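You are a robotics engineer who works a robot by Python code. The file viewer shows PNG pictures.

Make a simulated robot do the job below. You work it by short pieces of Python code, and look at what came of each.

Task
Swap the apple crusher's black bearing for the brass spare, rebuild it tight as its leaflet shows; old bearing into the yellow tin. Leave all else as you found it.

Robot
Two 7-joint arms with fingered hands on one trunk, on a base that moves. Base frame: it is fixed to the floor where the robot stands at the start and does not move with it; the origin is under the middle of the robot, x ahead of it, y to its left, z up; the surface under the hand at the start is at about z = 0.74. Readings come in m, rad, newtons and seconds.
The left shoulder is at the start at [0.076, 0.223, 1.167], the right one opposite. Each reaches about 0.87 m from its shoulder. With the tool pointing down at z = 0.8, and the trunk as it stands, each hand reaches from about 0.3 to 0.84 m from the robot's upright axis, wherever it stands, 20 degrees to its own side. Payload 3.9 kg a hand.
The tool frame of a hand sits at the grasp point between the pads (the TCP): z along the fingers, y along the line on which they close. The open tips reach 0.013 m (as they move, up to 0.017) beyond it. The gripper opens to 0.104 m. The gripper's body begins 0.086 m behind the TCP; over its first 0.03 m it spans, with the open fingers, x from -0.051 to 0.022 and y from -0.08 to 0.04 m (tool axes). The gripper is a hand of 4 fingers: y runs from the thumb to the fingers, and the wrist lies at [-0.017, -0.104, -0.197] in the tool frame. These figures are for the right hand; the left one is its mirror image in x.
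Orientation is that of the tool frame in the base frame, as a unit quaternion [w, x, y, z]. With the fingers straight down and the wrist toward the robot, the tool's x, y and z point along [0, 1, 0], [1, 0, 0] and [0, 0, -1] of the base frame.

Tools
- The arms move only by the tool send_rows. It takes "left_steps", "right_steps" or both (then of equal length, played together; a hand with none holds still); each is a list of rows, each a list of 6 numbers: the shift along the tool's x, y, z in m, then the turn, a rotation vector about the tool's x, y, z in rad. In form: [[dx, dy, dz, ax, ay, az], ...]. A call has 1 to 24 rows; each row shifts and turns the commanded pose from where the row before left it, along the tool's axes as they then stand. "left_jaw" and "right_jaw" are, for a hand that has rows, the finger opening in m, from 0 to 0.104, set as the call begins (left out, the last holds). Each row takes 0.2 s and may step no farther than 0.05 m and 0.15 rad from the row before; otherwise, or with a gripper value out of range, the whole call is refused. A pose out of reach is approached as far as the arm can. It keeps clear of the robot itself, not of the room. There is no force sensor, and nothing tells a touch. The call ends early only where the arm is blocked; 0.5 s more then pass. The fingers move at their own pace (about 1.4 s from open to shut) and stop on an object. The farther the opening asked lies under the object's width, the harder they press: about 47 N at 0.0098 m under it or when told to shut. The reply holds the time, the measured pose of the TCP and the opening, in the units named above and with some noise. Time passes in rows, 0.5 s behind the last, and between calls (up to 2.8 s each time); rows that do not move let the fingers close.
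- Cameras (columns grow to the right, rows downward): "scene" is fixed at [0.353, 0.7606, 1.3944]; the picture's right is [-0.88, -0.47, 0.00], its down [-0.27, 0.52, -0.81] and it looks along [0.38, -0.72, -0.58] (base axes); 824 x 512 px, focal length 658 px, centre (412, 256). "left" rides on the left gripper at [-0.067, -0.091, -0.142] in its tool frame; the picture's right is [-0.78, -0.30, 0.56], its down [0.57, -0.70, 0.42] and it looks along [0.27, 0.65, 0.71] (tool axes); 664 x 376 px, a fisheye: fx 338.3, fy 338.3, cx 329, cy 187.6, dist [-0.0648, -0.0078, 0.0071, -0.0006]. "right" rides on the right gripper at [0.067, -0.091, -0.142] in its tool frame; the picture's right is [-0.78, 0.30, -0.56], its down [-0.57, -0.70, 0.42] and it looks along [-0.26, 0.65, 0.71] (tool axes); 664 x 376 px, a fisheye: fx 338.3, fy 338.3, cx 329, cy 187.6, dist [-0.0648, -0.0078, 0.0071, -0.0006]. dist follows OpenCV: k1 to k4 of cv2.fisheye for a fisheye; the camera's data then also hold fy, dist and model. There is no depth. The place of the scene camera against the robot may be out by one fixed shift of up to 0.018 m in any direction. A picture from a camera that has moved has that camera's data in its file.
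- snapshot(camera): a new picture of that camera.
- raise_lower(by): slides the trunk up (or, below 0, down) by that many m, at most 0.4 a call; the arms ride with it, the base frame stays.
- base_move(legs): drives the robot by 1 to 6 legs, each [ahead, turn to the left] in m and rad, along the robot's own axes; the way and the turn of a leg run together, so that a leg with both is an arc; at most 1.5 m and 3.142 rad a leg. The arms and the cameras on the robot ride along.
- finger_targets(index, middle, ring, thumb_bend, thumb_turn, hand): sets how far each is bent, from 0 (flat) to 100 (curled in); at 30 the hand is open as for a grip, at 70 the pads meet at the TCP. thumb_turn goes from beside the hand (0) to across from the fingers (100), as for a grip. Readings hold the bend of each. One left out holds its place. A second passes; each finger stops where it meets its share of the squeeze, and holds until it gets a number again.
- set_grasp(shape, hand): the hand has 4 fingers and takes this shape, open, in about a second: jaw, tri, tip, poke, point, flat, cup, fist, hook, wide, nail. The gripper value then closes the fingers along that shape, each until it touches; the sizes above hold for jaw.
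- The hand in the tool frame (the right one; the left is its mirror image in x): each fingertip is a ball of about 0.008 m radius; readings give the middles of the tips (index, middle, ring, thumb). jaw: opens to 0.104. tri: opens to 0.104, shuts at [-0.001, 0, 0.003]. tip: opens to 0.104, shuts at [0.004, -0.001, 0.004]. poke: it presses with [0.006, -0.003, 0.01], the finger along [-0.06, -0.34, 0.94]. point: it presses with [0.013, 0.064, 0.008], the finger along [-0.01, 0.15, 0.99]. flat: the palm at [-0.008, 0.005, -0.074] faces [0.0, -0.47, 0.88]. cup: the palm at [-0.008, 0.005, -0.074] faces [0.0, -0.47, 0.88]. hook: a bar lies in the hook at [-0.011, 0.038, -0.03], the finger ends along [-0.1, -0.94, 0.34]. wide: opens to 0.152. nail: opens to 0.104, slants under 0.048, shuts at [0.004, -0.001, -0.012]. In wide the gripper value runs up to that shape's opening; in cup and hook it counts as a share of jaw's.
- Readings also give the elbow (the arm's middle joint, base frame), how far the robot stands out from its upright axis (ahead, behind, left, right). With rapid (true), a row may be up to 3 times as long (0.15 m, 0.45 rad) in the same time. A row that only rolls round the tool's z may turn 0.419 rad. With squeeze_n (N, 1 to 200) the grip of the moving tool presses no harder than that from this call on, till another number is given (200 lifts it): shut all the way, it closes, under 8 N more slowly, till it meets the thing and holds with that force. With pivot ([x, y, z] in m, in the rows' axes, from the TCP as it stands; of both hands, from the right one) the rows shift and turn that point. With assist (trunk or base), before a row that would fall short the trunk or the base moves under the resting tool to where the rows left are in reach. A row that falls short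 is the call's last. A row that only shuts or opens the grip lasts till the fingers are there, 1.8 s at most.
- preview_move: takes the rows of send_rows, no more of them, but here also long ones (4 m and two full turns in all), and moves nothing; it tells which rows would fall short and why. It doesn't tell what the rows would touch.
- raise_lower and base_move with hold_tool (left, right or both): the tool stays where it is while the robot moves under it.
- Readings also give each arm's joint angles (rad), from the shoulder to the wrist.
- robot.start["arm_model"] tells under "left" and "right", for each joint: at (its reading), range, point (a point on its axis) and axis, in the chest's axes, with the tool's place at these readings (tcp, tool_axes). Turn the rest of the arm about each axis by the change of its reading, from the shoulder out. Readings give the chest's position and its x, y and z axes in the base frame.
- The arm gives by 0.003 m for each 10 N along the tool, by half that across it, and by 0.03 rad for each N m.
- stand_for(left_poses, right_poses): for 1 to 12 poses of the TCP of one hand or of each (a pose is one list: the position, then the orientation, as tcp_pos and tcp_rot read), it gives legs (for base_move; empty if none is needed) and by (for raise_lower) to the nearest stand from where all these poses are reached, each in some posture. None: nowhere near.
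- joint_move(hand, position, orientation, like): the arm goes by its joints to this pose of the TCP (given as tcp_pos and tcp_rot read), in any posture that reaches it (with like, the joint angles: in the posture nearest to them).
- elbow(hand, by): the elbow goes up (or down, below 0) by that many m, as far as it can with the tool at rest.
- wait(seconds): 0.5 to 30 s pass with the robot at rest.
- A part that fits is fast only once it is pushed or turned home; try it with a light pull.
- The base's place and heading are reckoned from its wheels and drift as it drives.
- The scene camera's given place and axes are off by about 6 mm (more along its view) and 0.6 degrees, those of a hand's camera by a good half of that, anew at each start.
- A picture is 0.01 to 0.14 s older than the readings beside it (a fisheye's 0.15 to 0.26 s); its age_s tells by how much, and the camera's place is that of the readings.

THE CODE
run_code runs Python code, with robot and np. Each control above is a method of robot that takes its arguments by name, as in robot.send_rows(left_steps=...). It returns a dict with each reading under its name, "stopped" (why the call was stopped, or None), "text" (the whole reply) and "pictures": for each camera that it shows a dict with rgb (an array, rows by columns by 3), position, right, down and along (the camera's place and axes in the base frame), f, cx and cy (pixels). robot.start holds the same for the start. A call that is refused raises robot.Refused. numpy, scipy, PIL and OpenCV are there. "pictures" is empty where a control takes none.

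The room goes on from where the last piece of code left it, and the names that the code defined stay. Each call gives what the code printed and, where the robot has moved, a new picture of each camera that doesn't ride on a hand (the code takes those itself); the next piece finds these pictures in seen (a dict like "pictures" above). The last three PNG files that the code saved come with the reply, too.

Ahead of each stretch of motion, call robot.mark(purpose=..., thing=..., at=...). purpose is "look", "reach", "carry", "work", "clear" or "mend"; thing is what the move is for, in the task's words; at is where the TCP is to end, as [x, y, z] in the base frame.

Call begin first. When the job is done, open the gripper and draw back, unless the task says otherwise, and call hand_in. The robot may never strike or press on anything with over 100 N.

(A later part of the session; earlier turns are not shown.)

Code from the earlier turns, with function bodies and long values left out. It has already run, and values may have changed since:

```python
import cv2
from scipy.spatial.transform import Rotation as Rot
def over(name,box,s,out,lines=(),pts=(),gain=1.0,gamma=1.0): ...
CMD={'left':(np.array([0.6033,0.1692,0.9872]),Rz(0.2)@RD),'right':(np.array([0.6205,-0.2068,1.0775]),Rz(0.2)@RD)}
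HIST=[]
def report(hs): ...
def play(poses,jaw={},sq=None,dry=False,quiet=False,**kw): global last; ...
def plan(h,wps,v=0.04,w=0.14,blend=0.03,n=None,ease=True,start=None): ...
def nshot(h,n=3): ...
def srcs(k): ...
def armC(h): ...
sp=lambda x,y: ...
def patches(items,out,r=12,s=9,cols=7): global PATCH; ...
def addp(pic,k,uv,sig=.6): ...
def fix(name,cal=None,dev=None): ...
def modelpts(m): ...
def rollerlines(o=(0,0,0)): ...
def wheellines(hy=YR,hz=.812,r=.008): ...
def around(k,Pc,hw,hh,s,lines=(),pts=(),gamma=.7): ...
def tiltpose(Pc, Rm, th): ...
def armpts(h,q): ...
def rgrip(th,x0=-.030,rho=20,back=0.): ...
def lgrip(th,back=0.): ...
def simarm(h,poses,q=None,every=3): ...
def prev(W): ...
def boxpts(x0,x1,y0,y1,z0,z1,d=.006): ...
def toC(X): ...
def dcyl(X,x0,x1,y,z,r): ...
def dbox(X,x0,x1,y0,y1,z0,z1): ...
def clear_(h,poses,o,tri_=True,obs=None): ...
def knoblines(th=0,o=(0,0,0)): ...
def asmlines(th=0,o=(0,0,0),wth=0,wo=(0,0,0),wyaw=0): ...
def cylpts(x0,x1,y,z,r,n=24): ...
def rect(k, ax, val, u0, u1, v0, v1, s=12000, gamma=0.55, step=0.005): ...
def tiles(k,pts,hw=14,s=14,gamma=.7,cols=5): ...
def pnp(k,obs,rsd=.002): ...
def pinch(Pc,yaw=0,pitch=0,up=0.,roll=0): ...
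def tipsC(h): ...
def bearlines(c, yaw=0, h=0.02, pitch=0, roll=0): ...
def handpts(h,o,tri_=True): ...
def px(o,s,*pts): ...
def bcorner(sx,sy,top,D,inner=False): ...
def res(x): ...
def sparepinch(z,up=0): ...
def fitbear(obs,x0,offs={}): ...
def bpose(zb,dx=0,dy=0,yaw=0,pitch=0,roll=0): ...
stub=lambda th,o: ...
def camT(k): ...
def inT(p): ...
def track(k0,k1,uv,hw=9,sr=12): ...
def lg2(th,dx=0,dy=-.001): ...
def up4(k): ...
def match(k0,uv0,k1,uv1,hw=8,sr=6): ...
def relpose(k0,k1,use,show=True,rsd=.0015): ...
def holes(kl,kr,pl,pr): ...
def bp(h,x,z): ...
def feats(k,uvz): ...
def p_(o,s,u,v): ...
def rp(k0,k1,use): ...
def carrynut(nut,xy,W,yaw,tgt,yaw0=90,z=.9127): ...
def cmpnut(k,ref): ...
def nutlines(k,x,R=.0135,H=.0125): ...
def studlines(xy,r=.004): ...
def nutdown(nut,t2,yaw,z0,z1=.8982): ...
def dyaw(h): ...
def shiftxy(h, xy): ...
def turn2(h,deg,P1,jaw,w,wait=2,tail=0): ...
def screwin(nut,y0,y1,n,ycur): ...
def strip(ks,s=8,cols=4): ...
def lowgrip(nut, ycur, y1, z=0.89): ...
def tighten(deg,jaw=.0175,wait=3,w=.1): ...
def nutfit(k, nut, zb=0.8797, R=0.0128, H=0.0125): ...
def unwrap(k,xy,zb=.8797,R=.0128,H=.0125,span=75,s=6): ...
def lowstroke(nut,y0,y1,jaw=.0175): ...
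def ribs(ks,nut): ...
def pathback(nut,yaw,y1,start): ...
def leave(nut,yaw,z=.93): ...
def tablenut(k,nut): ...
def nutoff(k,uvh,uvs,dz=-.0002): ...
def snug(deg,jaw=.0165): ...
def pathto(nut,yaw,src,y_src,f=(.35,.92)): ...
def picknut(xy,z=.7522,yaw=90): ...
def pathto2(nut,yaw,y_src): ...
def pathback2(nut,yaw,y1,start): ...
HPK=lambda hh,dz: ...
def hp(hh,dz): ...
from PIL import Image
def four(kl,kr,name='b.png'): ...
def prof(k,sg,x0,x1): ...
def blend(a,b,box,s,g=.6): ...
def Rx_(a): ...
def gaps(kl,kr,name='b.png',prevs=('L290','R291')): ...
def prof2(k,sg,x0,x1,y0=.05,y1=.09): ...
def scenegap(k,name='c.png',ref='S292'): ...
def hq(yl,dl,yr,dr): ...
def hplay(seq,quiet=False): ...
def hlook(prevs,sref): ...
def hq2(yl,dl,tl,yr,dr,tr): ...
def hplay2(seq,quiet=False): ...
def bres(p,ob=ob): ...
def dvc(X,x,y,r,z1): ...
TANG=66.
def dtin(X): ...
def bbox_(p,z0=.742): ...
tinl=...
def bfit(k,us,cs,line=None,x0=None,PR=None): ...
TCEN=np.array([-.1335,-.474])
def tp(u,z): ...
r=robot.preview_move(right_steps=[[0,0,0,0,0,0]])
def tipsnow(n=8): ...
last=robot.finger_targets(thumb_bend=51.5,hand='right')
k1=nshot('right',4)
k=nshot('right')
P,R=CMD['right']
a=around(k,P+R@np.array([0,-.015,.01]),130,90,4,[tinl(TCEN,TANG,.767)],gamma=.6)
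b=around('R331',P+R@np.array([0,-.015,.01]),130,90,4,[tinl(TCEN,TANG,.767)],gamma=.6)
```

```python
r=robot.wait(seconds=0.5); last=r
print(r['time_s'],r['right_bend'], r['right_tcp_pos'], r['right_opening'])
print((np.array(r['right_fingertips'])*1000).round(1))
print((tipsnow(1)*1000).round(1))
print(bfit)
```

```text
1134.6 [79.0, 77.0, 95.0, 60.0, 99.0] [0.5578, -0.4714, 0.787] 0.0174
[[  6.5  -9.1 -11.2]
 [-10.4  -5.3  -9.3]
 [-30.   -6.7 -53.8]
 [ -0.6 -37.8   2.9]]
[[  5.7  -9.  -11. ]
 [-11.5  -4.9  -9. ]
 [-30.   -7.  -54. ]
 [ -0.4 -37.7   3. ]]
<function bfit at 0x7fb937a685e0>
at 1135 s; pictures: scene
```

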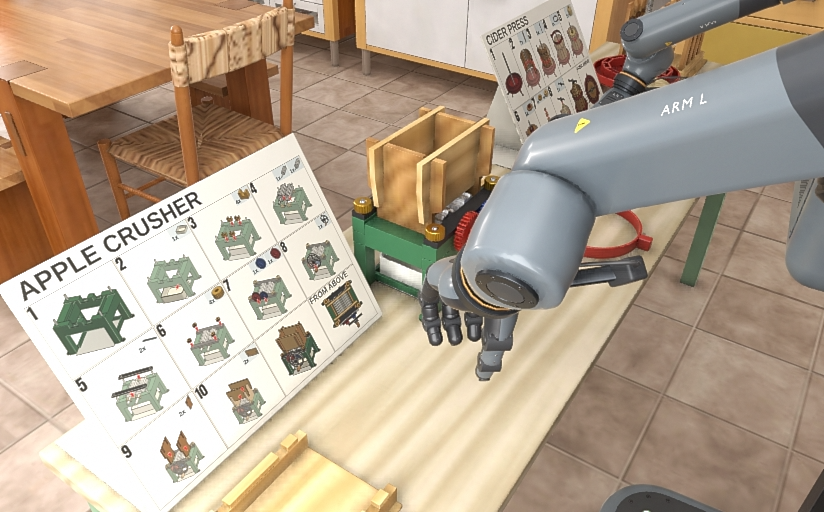

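```python
robot.mark(purpose='mend',thing='old bearing',at=[float(v) for v in CMD['right'][0]])
r=robot.finger_targets(thumb_bend=54,hand='right'); last=r
print(r['time_s'],r['right_bend'], r['right_tcp_pos'], r['right_opening'])
print((np.array(r['right_fingertips'])*1000).round(1))
print(r['text'][:300])
print((tipsnow(1)*1000).round(1))
```

```text
1135.9 [79.0, 77.0, 95.0, 60.0, 99.0] [0.5578, -0.4714, 0.787] 0.0168
[[  6.5  -9.1 -11.2]
 [-10.4  -5.3  -9.3]
 [-30.   -6.7 -53.8]
 [  0.1 -37.5   2.2]]
time_s: 1135.9
left_tcp_pos: [0.4972, 0.3207, 0.9595]
left_tcp_rot: [0.0, 0.927, 0.375, 0.0]
left_opening: 0.0357
left_shape: jaw
left_bend: [57.0, 57.0, 57.0, 57.0, 100.0]
left_fingertips: [[-0.0091, 0.0252, 0.0037], [0.0107, 0.0251, 0.0041], [0.0319, 0.0247, 0.0005], [-0.0002, -0.0263, 0.0028]]
le
[[  5.7  -9.  -11. ]
 [-11.5  -4.9  -9. ]
 [-30.   -7.  -54. ]
 [ -0.4 -37.7   2. ]]
at 1136 s; pictures: scene
```

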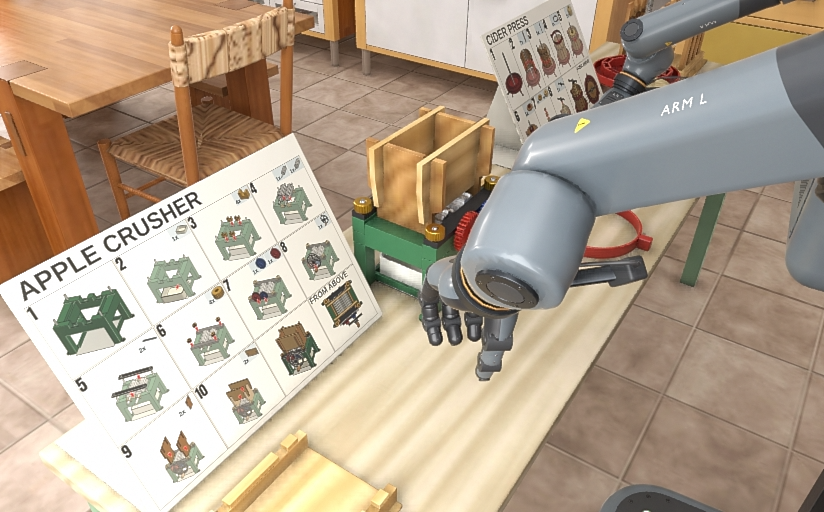

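```python
k=nshot('right'); print(k)
ims=[]
for kk in ['R326','R327','R328','R329','R330',k]:
    try:
        im=over(kk,(215,196,415,376),3,None,gamma=.6)
        cv2.putText(im,kk,(5,18),cv2.FONT_HERSHEY_SIMPLEX,.6,(255,0,0),2); ims.append(im)
    except Exception as e: print(kk,e); ims.append(np.zeros((540,600,3),np.uint8))
Image.fromarray(np.vstack([np.hstack(ims[:3]),np.hstack(ims[3:])])).save('a.png')
for c_,l_ in HIST[-14:]:
    print(l_['time_s'],l_['right_shape'],l_['right_bend'],l_['right_opening'],(np.array(l_['right_fingertips'])*1000).round(1).tolist())
```

```text
R333
1097.1 jaw [70.0, 70.0, 70.0, 68.0, 100.0] 0.0016 [[6.5, 7.2, 3.9], [-11.1, 8.0, 3.0], [-29.4, 8.3, 1.5], [-0.7, -12.3, 3.7]]
1097.8 jaw [70.0, 70.0, 70.0, 68.0, 100.0] 0.0016 [[6.5, 7.2, 3.9], [-11.1, 8.0, 3.0], [-29.4, 8.3, 1.5], [-0.7, -12.3, 3.7]]
1099.2 jaw [70.0, 70.0, 70.0, 68.0, 100.0] 0.0016 [[6.8, 8.3, 3.9], [-11.1, 8.0, 3.0], [-29.4, 8.3, 1.5], [-0.7, -12.3, 3.7]]
1100.2 jaw [70.0, 70.0, 70.0, 68.0, 100.0] 0.0016 [[6.8, 8.3, 3.9], [-10.3, 8.4, 5.2], [-29.4, 8.3, 1.5], [-0.4, -11.3, 3.0]]
1100.9 jaw [68.0, 68.0, 68.0, 67.0, 100.0] 0.0052 [[8.2, 10.3, 3.4], [-10.6, 9.6, 3.5], [-30.1, 9.9, 1.3], [-0.3, -14.7, 3.6]]
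1105.3 jaw [57.0, 57.0, 57.0, 57.0, 100.0] 0.0331 [[9.0, 24.8, 4.2], [-11.1, 24.9, 3.4], [-31.7, 25.4, 0.2], [0.3, -25.4, 2.7]]
1114.5 tri [56.0, 56.0, 95.0, 57.0, 100.0] 0.0354 [[8.9, 25.8, 3.7], [-11.4, 26.1, 2.5], [-29.9, -6.9, -53.9], [-0.4, -26.5, 3.3]]
1116.2 tri [65.0, 66.0, 98.0, 65.0, 100.0] 0.0088 [[8.1, 11.8, 4.7], [-11.1, 14.0, 3.9], [-29.9, -7.0, -59.8], [-0.3, -15.1, 3.5]]
1121.1 tri [70.0, 70.0, 100.0, 66.0, 100.0] 0.0058 [[6.7, 6.7, 3.8], [-10.7, 9.5, 1.7], [-30.0, -4.2, -64.4], [0.1, -11.1, 1.8]]
1122.3 tri [70.0, 70.0, 100.0, 67.0, 100.0] 0.0058 [[6.7, 6.7, 3.8], [-10.7, 9.5, 1.7], [-30.0, -4.2, -64.4], [0.1, -11.1, 1.8]]
1122.8 tri [70.0, 70.0, 100.0, 67.0, 100.0] 0.0057 [[6.7, 6.7, 3.8], [-10.7, 9.5, 1.7], [-30.0, -4.2, -64.4], [1.7, -11.4, 2.0]]
1125.0 tri [59.0, 60.0, 95.0, 59.0, 100.0] 0.0285 [[8.2, 22.0, 4.1], [-11.2, 20.5, 4.7], [-30.0, -6.7, -53.8], [-0.3, -23.6, 2.4]]
1127.2 tri [59.0, 59.0, 95.0, 58.0, 100.0] 0.0298 [[8.2, 22.0, 4.1], [-11.2, 20.5, 4.7], [-30.0, -6.7, -53.8], [-0.3, -23.6, 2.4]]
1129.0 tri [49.0, 49.0, 95.0, 48.0, 100.0] 0.0558 [[9.2, 34.9, 4.1], [-10.7, 36.8, 4.0], [-30.0, -6.7, -53.8], [-0.8, -36.6, 3.4]]
at 1136 s; pictures: a.png
```

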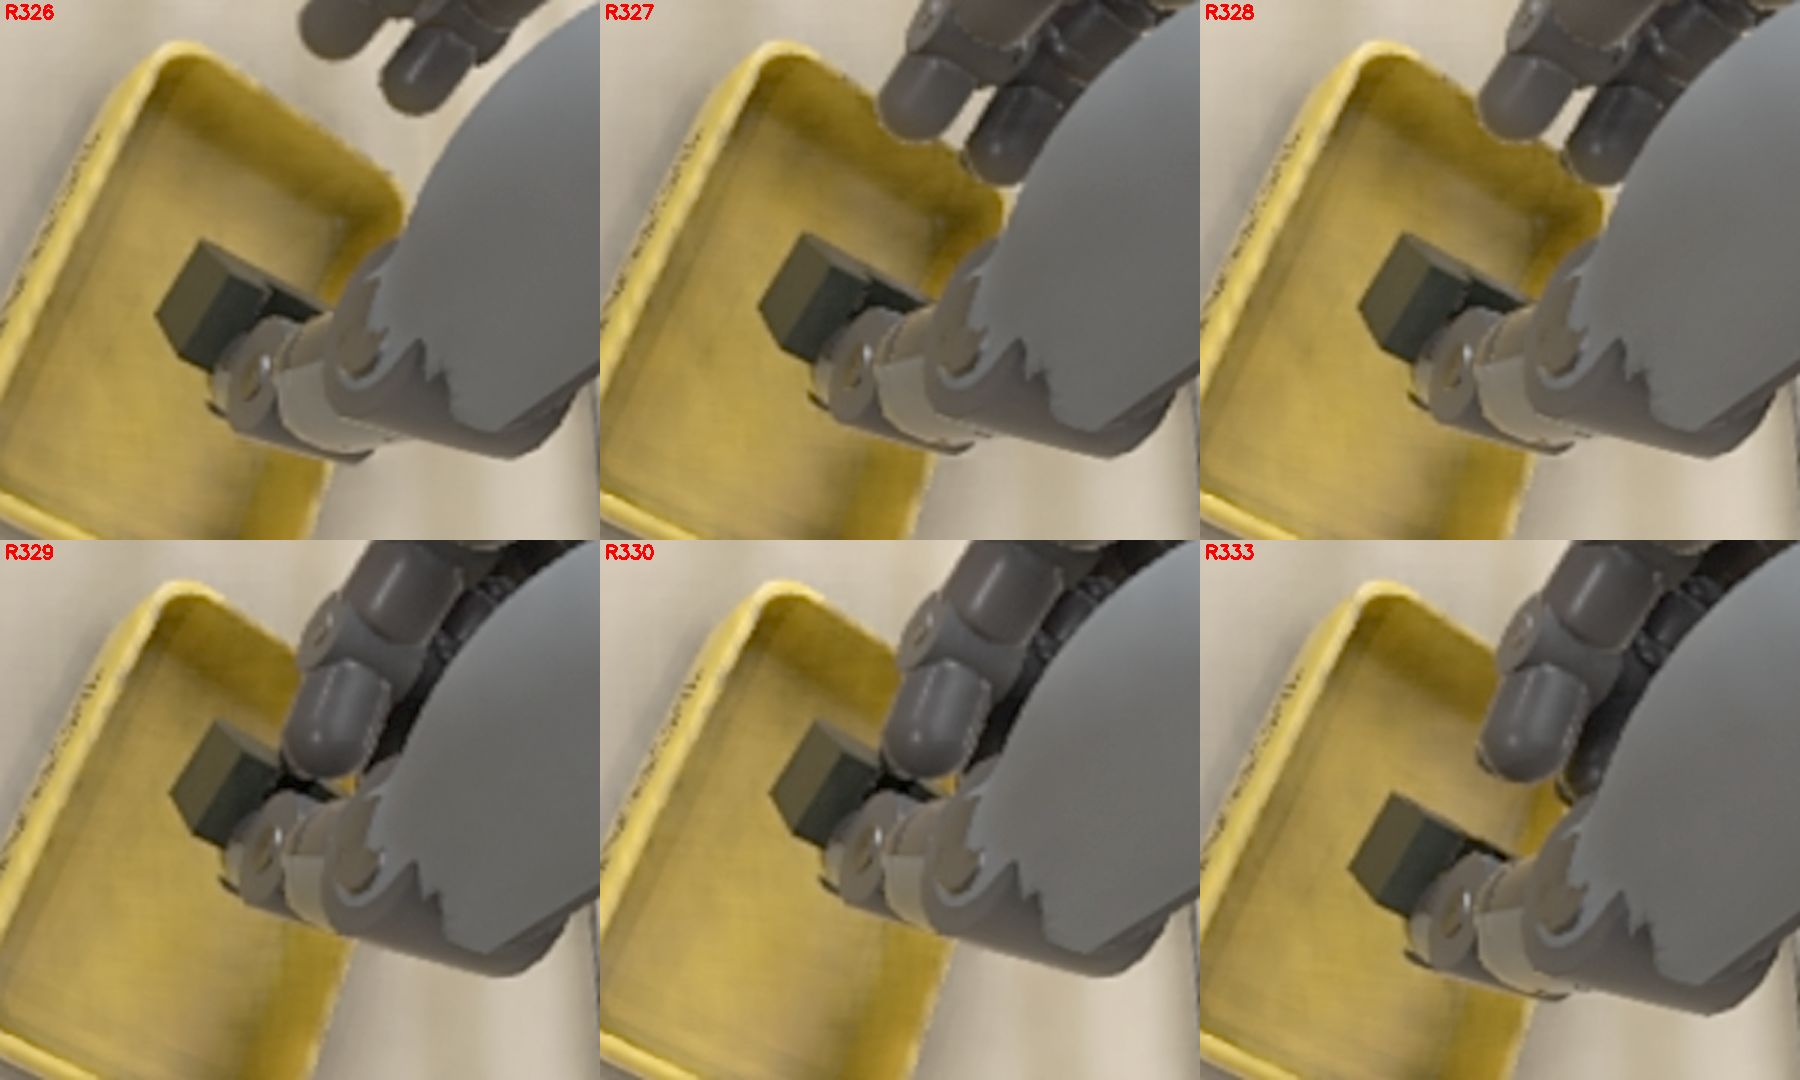

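```python
r=robot.finger_targets(thumb_bend=57,hand='right'); last=r
print(r['time_s'],r['right_bend'], r['right_tcp_pos'], r['right_opening'])
print((np.array(r['right_fingertips'])*1000).round(1))
print([l for l in r['text'].split('\n') if not l.startswith(('time_s','left_','right_','trunk','robot x','stands','chest'))])
print((tipsnow(1)*1000).round(1))
k=nshot('right'); print(k)
ims=[]
for kk in ['R333',k]:
    im=over(kk,(215,196,415,376),4,None,gamma=.6)
    cv2.putText(im,kk,(5,18),cv2.FONT_HERSHEY_SIMPLEX,.6,(255,0,0),2); ims.append(im)
Image.fromarray(np.hstack(ims)).save('a.png')
```

```text
1137.0 [79.0, 77.0, 95.0, 52.0, 100.0] [0.5578, -0.4714, 0.787] 0.0148
[[  6.5  -9.1 -11.2]
 [-10.4  -5.3  -9.3]
 [-30.   -6.7 -53.8]
 [  0.6 -36.2   1.9]]
[]
[[  5.7  -9.  -11. ]
 [-11.5  -4.9  -9. ]
 [-30.   -7.  -54. ]
 [  0.6 -36.    2. ]]
R334
at 1137 s; pictures: scene, a.png
```

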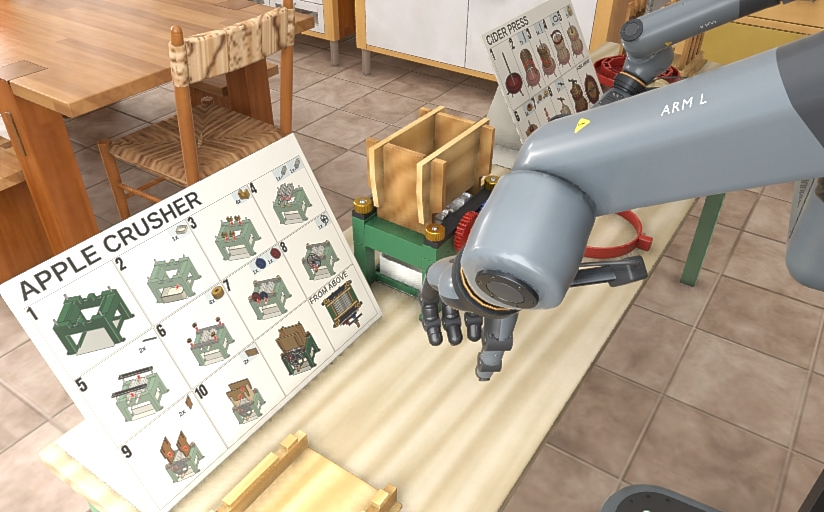

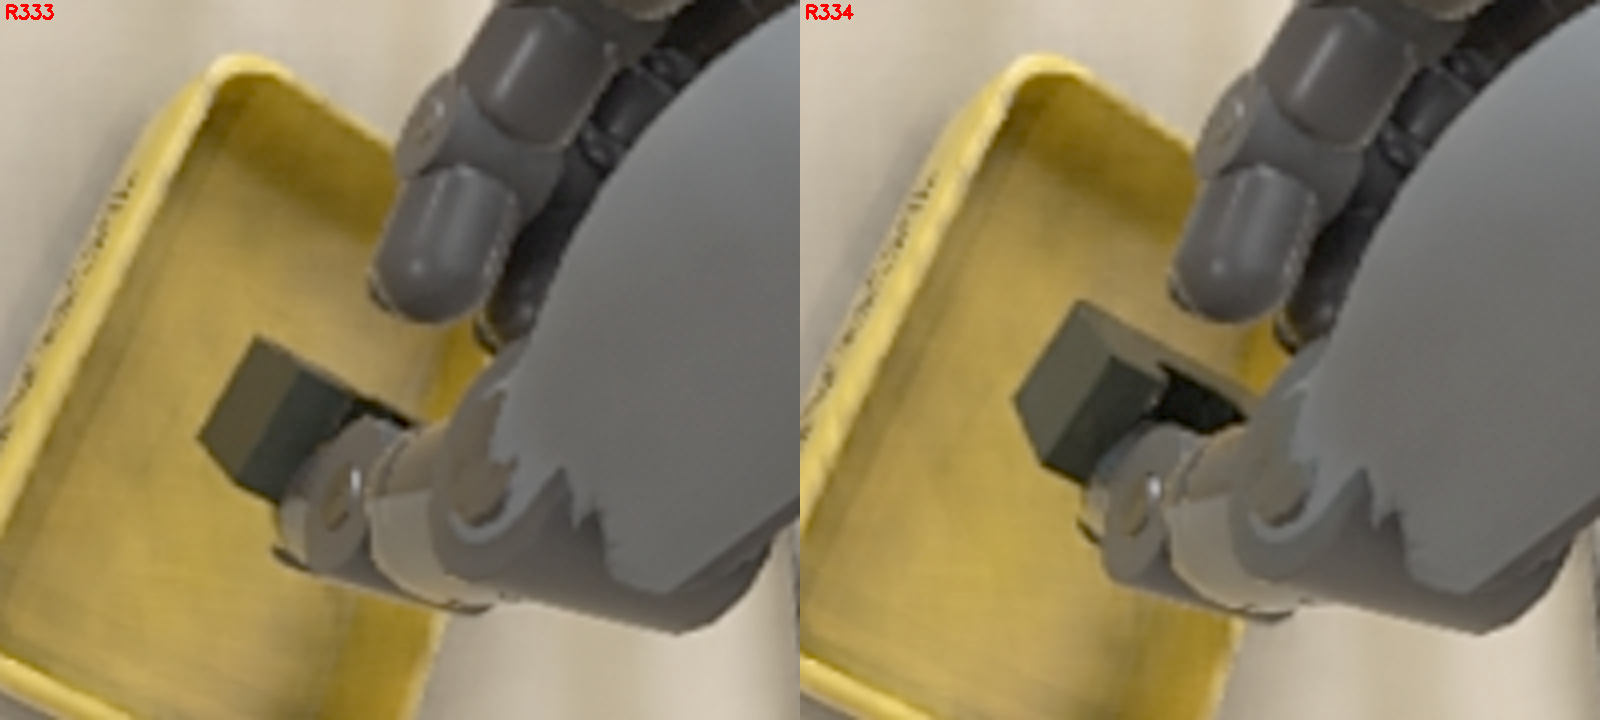

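```python
r=robot.wait(seconds=0.6); last=r
print(r['time_s'],r['right_bend'], r['right_tcp_pos'], r['right_opening'])
print((np.array(r['right_fingertips'])*1000).round(1))
k=nshot('right'); print(k)
ims=[]
for kk in ['R334',k]:
    im=over(kk,(215,196,415,376),4,None,gamma=.6)
    cv2.putText(im,kk,(5,18),cv2.FONT_HERSHEY_SIMPLEX,.6,(255,0,0),2); ims.append(im)
Image.fromarray(np.hstack(ims)).save('a.png')
```

```text
1137.6 [79.0, 77.0, 95.0, 54.0, 100.0] [0.5578, -0.4714, 0.787] 0.0147
[[  6.5  -9.1 -11.2]
 [-10.4  -5.3  -9.3]
 [-30.   -6.7 -53.8]
 [  0.6 -36.2   1.9]]
R335
at 1138 s; pictures: scene, a.png
```

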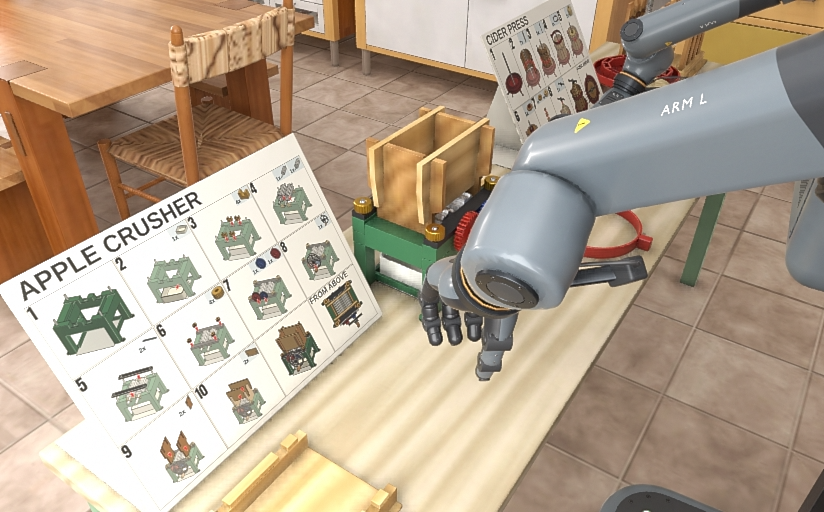

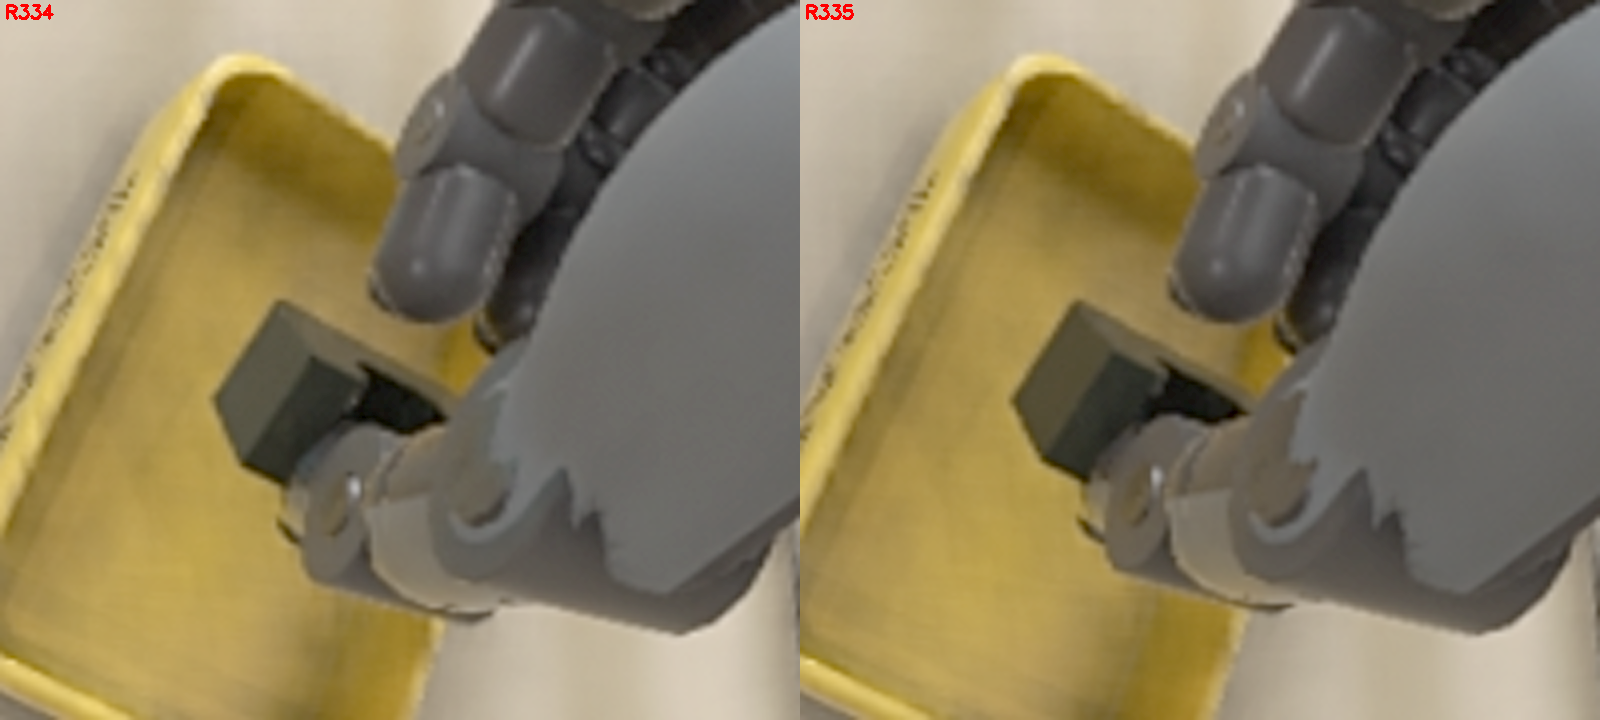

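```python
def U(X,Yy,x0=215,y0=196,s=4,off=800): return [x0+(X-off)/s-.5,y0+Yy/s-.5]
L,Th,Hh=.0148,.0083,.01015
cs=[(L,Th,Hh),(L,-Th,Hh),(L,-Th,-Hh),(L,Th,-Hh)]
PR=CMD['right']
p335=bfit('R335',[U(1080,299),U(1013,400),U(1043,462),U(1110,358)],cs,((L,Th,Hh),(-L,Th,Hh),U(1255,395)),[0,-.024,.012,-.6,0,0],PR)
p333=bfit('R333',[U(258,336,off=0),U(197,437,off=0),U(240,488,off=0),U(300,382,off=0)],cs,((L,Th,Hh),(-L,Th,Hh),U(420,420,off=0)),[0,-.03,.012,-.6,0,0],PR)
def boxl(p,PR):
    Rb=Rot.from_rotvec(p[3:]).as_matrix(); W=lambda v:PR[0]+PR[1]@(p[:3]+Rb@np.array(v))
    out=[]
    for sx in (1,-1): out.append([W((sx*L,a*Th,b*Hh)) for a,b in((1,1),(1,-1),(-1,-1),(-1,1),(1,1))])
    for a,b in((1,1),(1,-1),(-1,-1),(-1,1)): out.append([W((L,a*Th,b*Hh)),W((-L,a*Th,b*Hh))])
    return out
tips=np.array(last['right_fingertips'])
a=over('R335',(215,196,415,376),4,None,boxl(p335,PR),[PR[0]+PR[1]@t for t in tips],gamma=.6)
b=over('R333',(215,196,415,376),4,None,boxl(p333,PR),[PR[0]+PR[1]@t for t in tips],gamma=.6)
Image.fromarray(np.hstack([b,a])).save('a.png')
for p in (p333,p335):
    Rb=Rot.from_rotvec(p[3:]).as_matrix()
    print('tips in bearing',((tips-p[:3])@Rb*1000).round(1).tolist())
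```

```text
[ -2.6 -25.   10.2] [-36.7   2.6  -2.8] [-0.5  0.5  0.5 -0.4 -0.4  0.3  0.4 -0.3  0. ]
[ -5.1 -26.7  17.7] [-29.4   4.5  -3.8] [-0.5  0.3  0.5 -0.3 -0.4  0.3  0.4 -0.2  0. ]
tips in bearing [[11.7, 30.0, -15.4], [-5.5, 31.7, -13.5], [-22.3, 51.5, -54.6], [7.4, -0.2, -17.8]]
tips in bearing [[8.7, 25.8, -7.2], [-8.4, 27.2, -4.4], [-26.7, 52.0, -42.0], [4.1, -3.9, -13.2]]
at 1138 s; pictures: a.png
```

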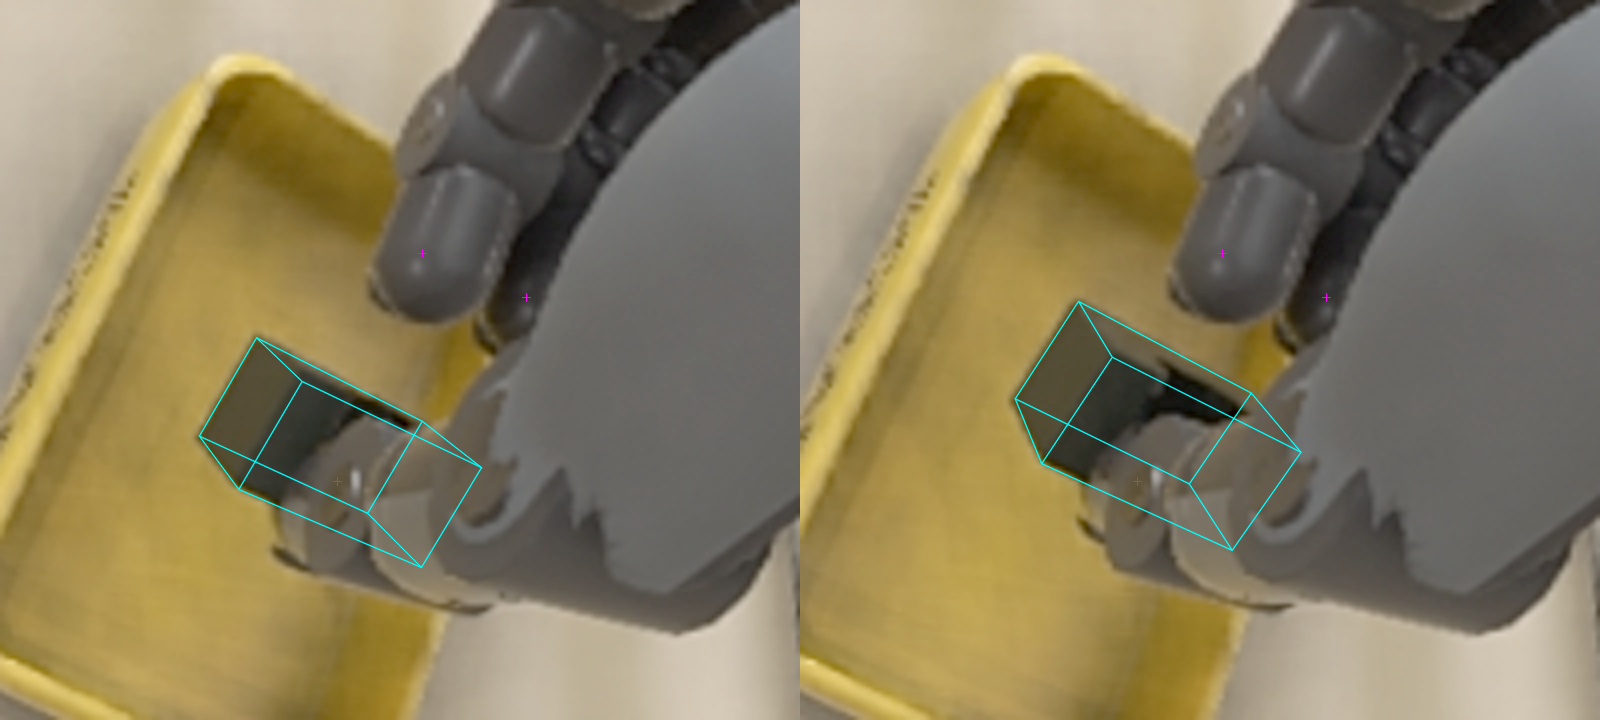

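```python
robot.mark(purpose='mend',thing='old bearing',at=[float(v) for v in tp(.019,.756)[0]])
ps=plan('right',[tp(.028,.769)],v=.008)
play({'right':ps+[ps[-1]]})
def show(ks,box=(215,196,415,376),s=4):
    ims=[]
    for kk in ks:
        im=over(kk,box,s,None,gamma=.6)
        cv2.putText(im,kk,(5,18),cv2.FONT_HERSHEY_SIMPLEX,.6,(255,0,0),2); ims.append(im)
    Image.fromarray(np.hstack(ims)).save('a.png')
def st():
    print(last['time_s'],last['right_bend'],last['right_tcp_pos'],last['right_tcp_rot'],last['right_opening'],(np.array(last['right_fingertips'])*1000).round(1).tolist())
st()
k=nshot('right'); show(['R335',k])
```

```text
right t 1138.7 C [-0.1211 -0.4479  0.769 ] err [ 0.6  0.  -0.9] fk [ 0.8 -0.9  0.9] deg [ 0.14  0.08 -0.12] [-0.    0.08 -0.23] open 0.0147 [79.0, 77.0, 95.0, 54.0, 100.0] q [0.394, 1.653, -0.946, 1.6, 2.461, -0.787, -1.508] cz 1.1704
1138.7 [79.0, 77.0, 95.0, 54.0, 100.0] [0.5585, -0.4674, 0.7681] [-0.001, 0.258, 0.966, 0.001] 0.0147 [[6.5, -9.1, -11.2], [-10.4, -5.3, -9.3], [-30.0, -6.7, -53.8], [0.6, -36.2, 1.9]]
at 1139 s; pictures: scene, a.png
```

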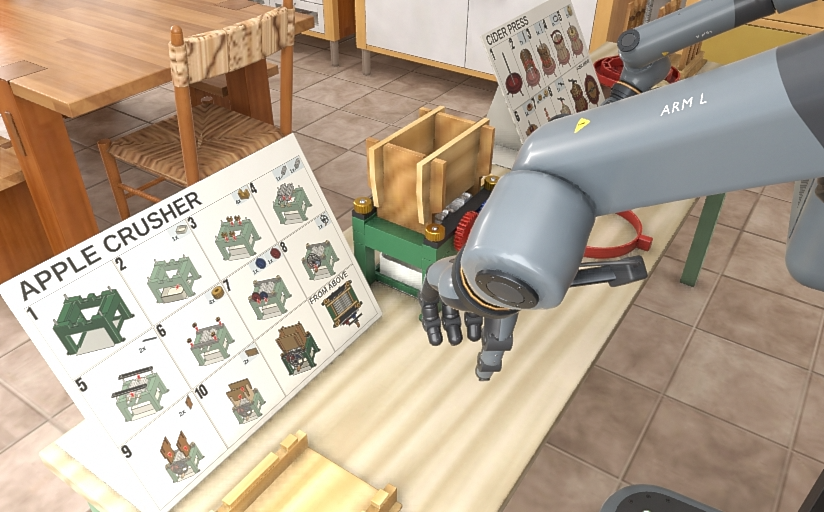

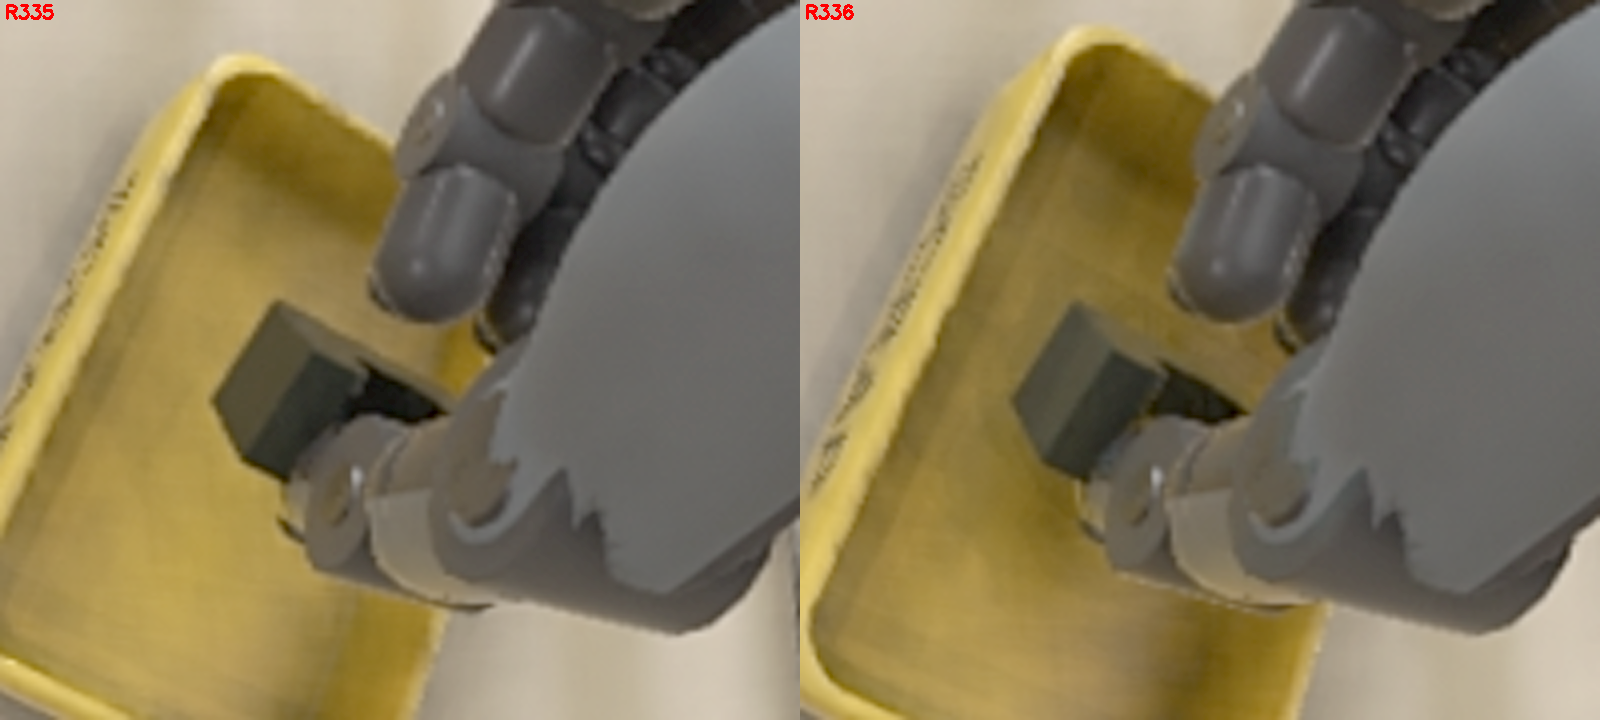

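```python
last=robot.finger_targets(thumb_bend=58,middle=79,hand='right'); st()
k=nshot('right'); show(['R336',k])
```

```text
1140.0 [79.0, 79.0, 95.0, 69.0, 100.0] [0.5588, -0.4674, 0.7684] [-0.001, 0.259, 0.966, 0.001] 0.0113 [[6.5, -9.1, -11.2], [-11.8, -6.9, -12.2], [-30.0, -6.7, -53.8], [1.0, -29.9, 3.6]]
at 1140 s; pictures: scene, a.png
```

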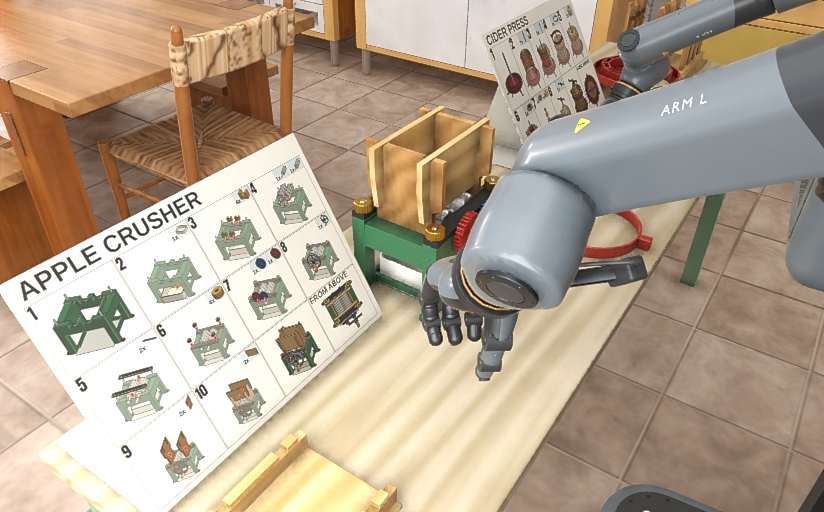

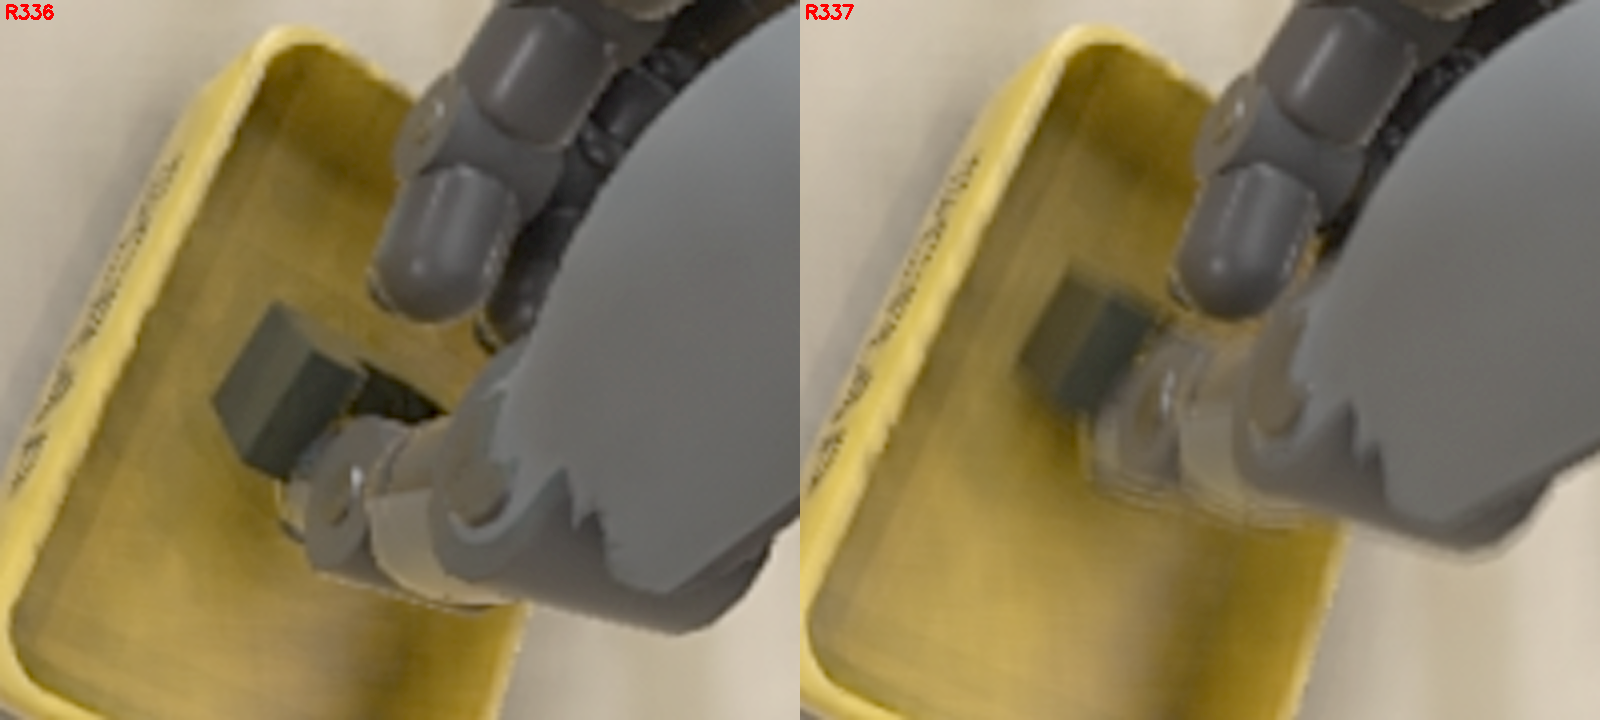

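```python
last=robot.wait(seconds=0.8); st()
k=nshot('right'); show(['R337',k])
```

```text
1141.2 [79.0, 79.0, 95.0, 70.0, 99.0] [0.5588, -0.4674, 0.7684] [-0.001, 0.259, 0.966, 0.001] 0.0099 [[5.9, -11.0, -11.5], [-11.8, -6.9, -12.2], [-30.0, -6.7, -53.8], [1.9, -29.3, 5.3]]
at 1141 s; pictures: scene, a.png
```

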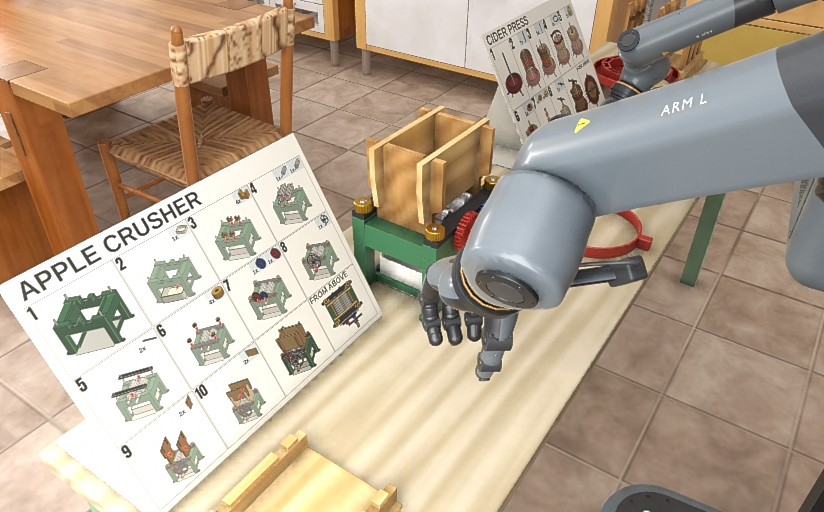

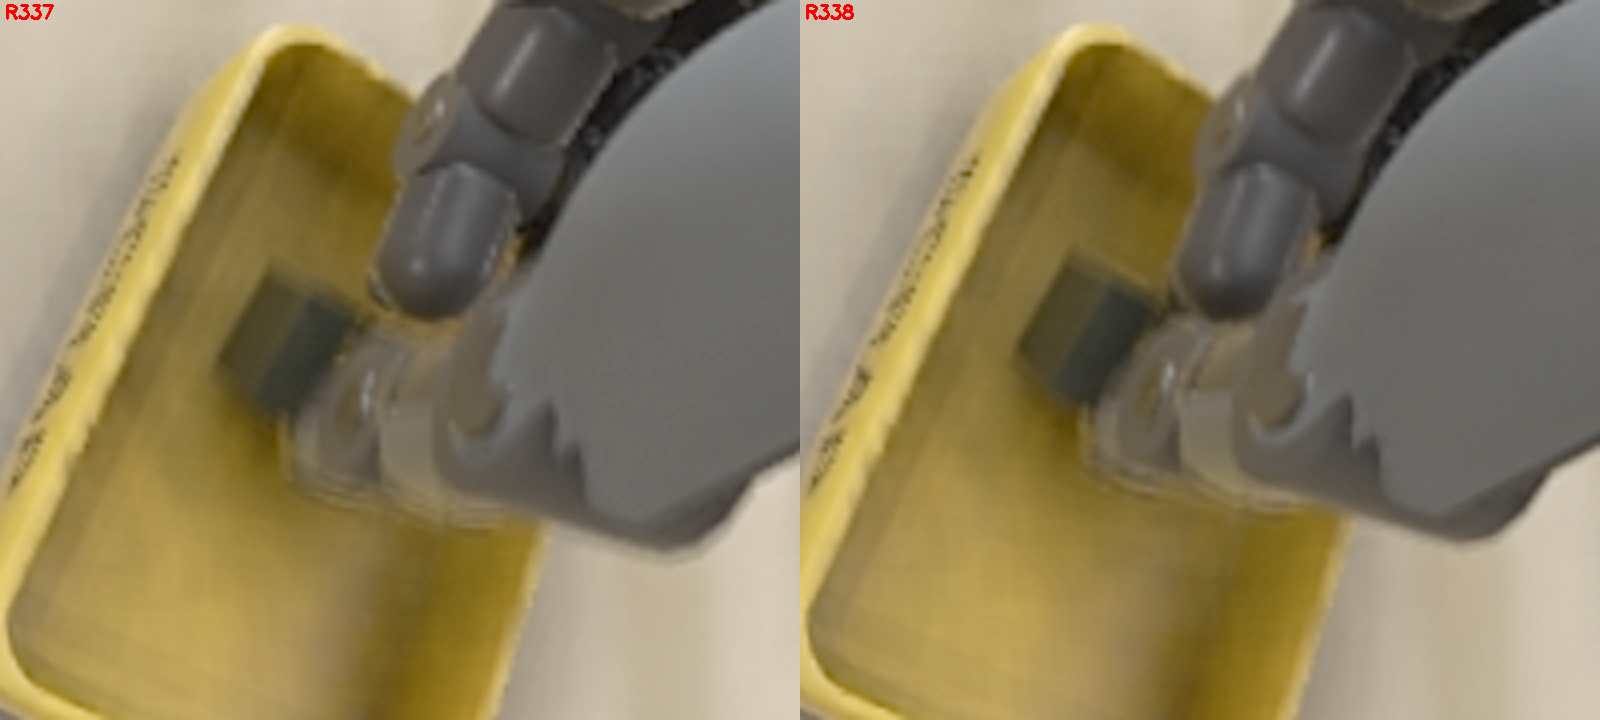

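```python
ks=[]
for i in range(3):
    print((tipsnow(1)*1000).round(1).tolist())
    s_=robot.snapshot(camera='right'); print(s_.get('time_s'),s_.get('right_bend'),s_.get('right_fingertips'))
    ks.append(nshot('right',1))
show(ks,s=3)
```

```text
[[6.3, -8.9, -11.0], [-11.0, -7.0, -13.0], [-30.3, -6.4, -54.0], [2.2, -26.1, 4.0]]
None None None
[[6.3, -8.9, -11.0], [-11.0, -7.0, -13.0], [-30.3, -6.4, -54.0], [2.2, -26.1, 4.0]]
None None None
[[6.3, -8.9, -11.0], [-11.0, -7.0, -13.0], [-30.3, -6.4, -54.0], [2.2, -26.1, 4.0]]
None None None
at 1142 s; pictures: scene, a.png
```

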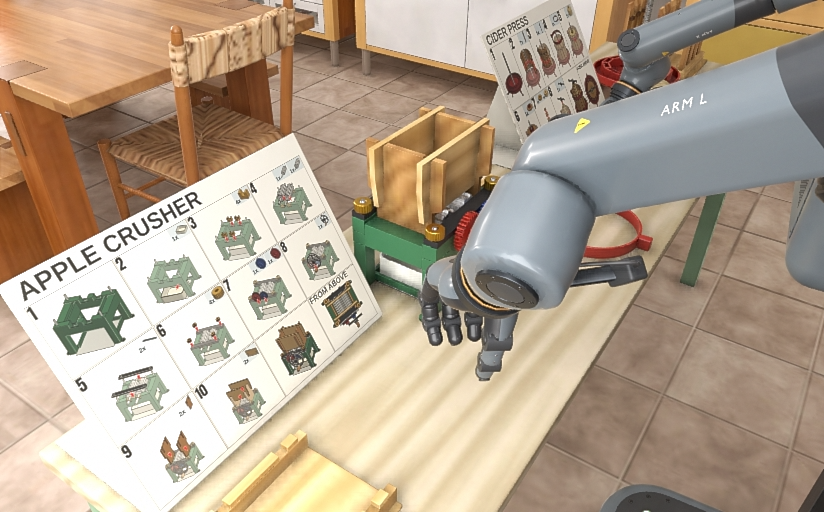

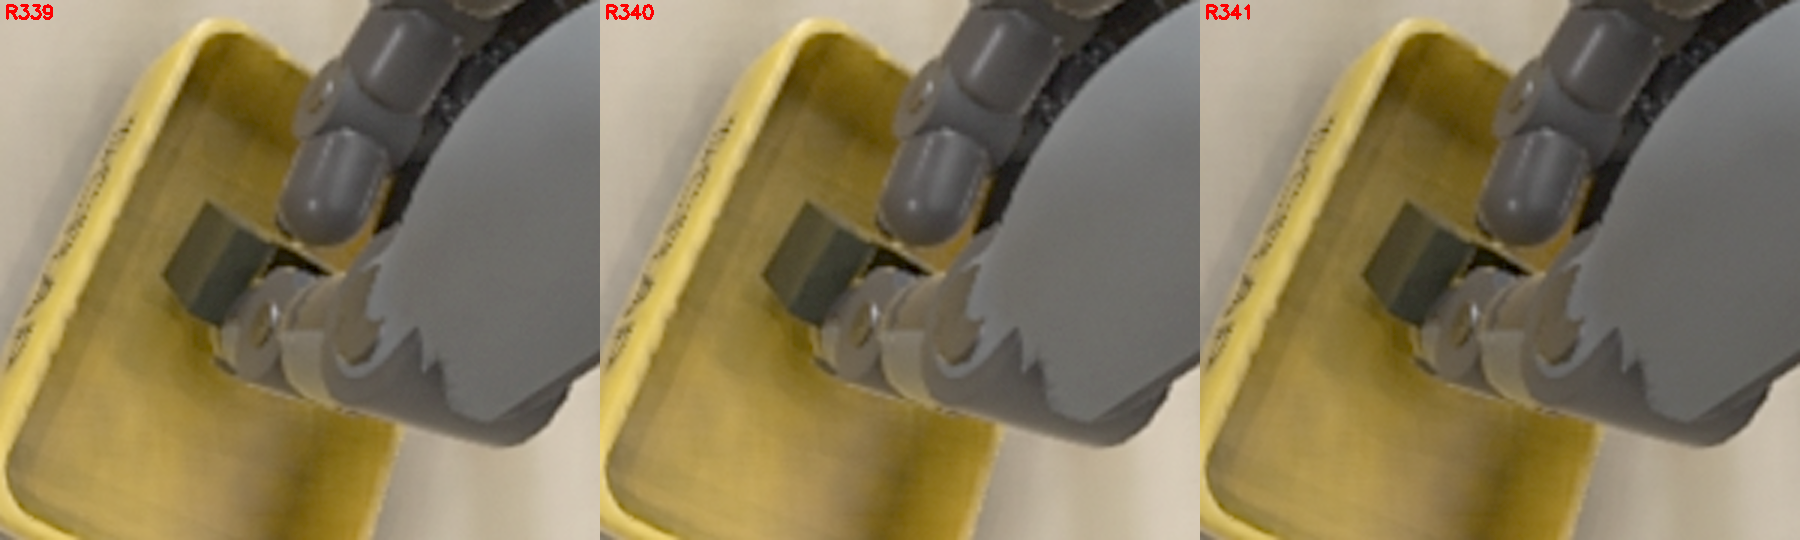

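```python
ps=plan('right',[tp(.0275,.7675),tp(.023,.764),tp(.019,.760)],v=.003,blend=.002)
play({'right':ps+[ps[-1]]*2})
st()
k=nshot('right',1); show(['R341',k])
```

```text
right t 1144.0 C [-0.1248 -0.4561  0.76  ] err [-0.4  0.  -0.4] fk [ 0.2 -0.4  1. ] deg [ 0.    0.   -0.12] [ 0.02  0.14 -0.08] open 0.0129 [79.0, 79.0, 95.0, 60.0, 100.0] q [0.375, 1.637, -0.942, 1.567, 2.473, -0.798, -1.545] cz 1.1703
1144.0 [79.0, 79.0, 95.0, 60.0, 100.0] [0.553, -0.4752, 0.7596] [0.0, 0.258, 0.966, 0.0] 0.0129 [[6.3, -8.6, -10.8], [-11.8, -6.9, -12.2], [-30.0, -6.7, -53.8], [1.3, -32.3, 2.9]]
at 1144 s; pictures: scene, a.png
```

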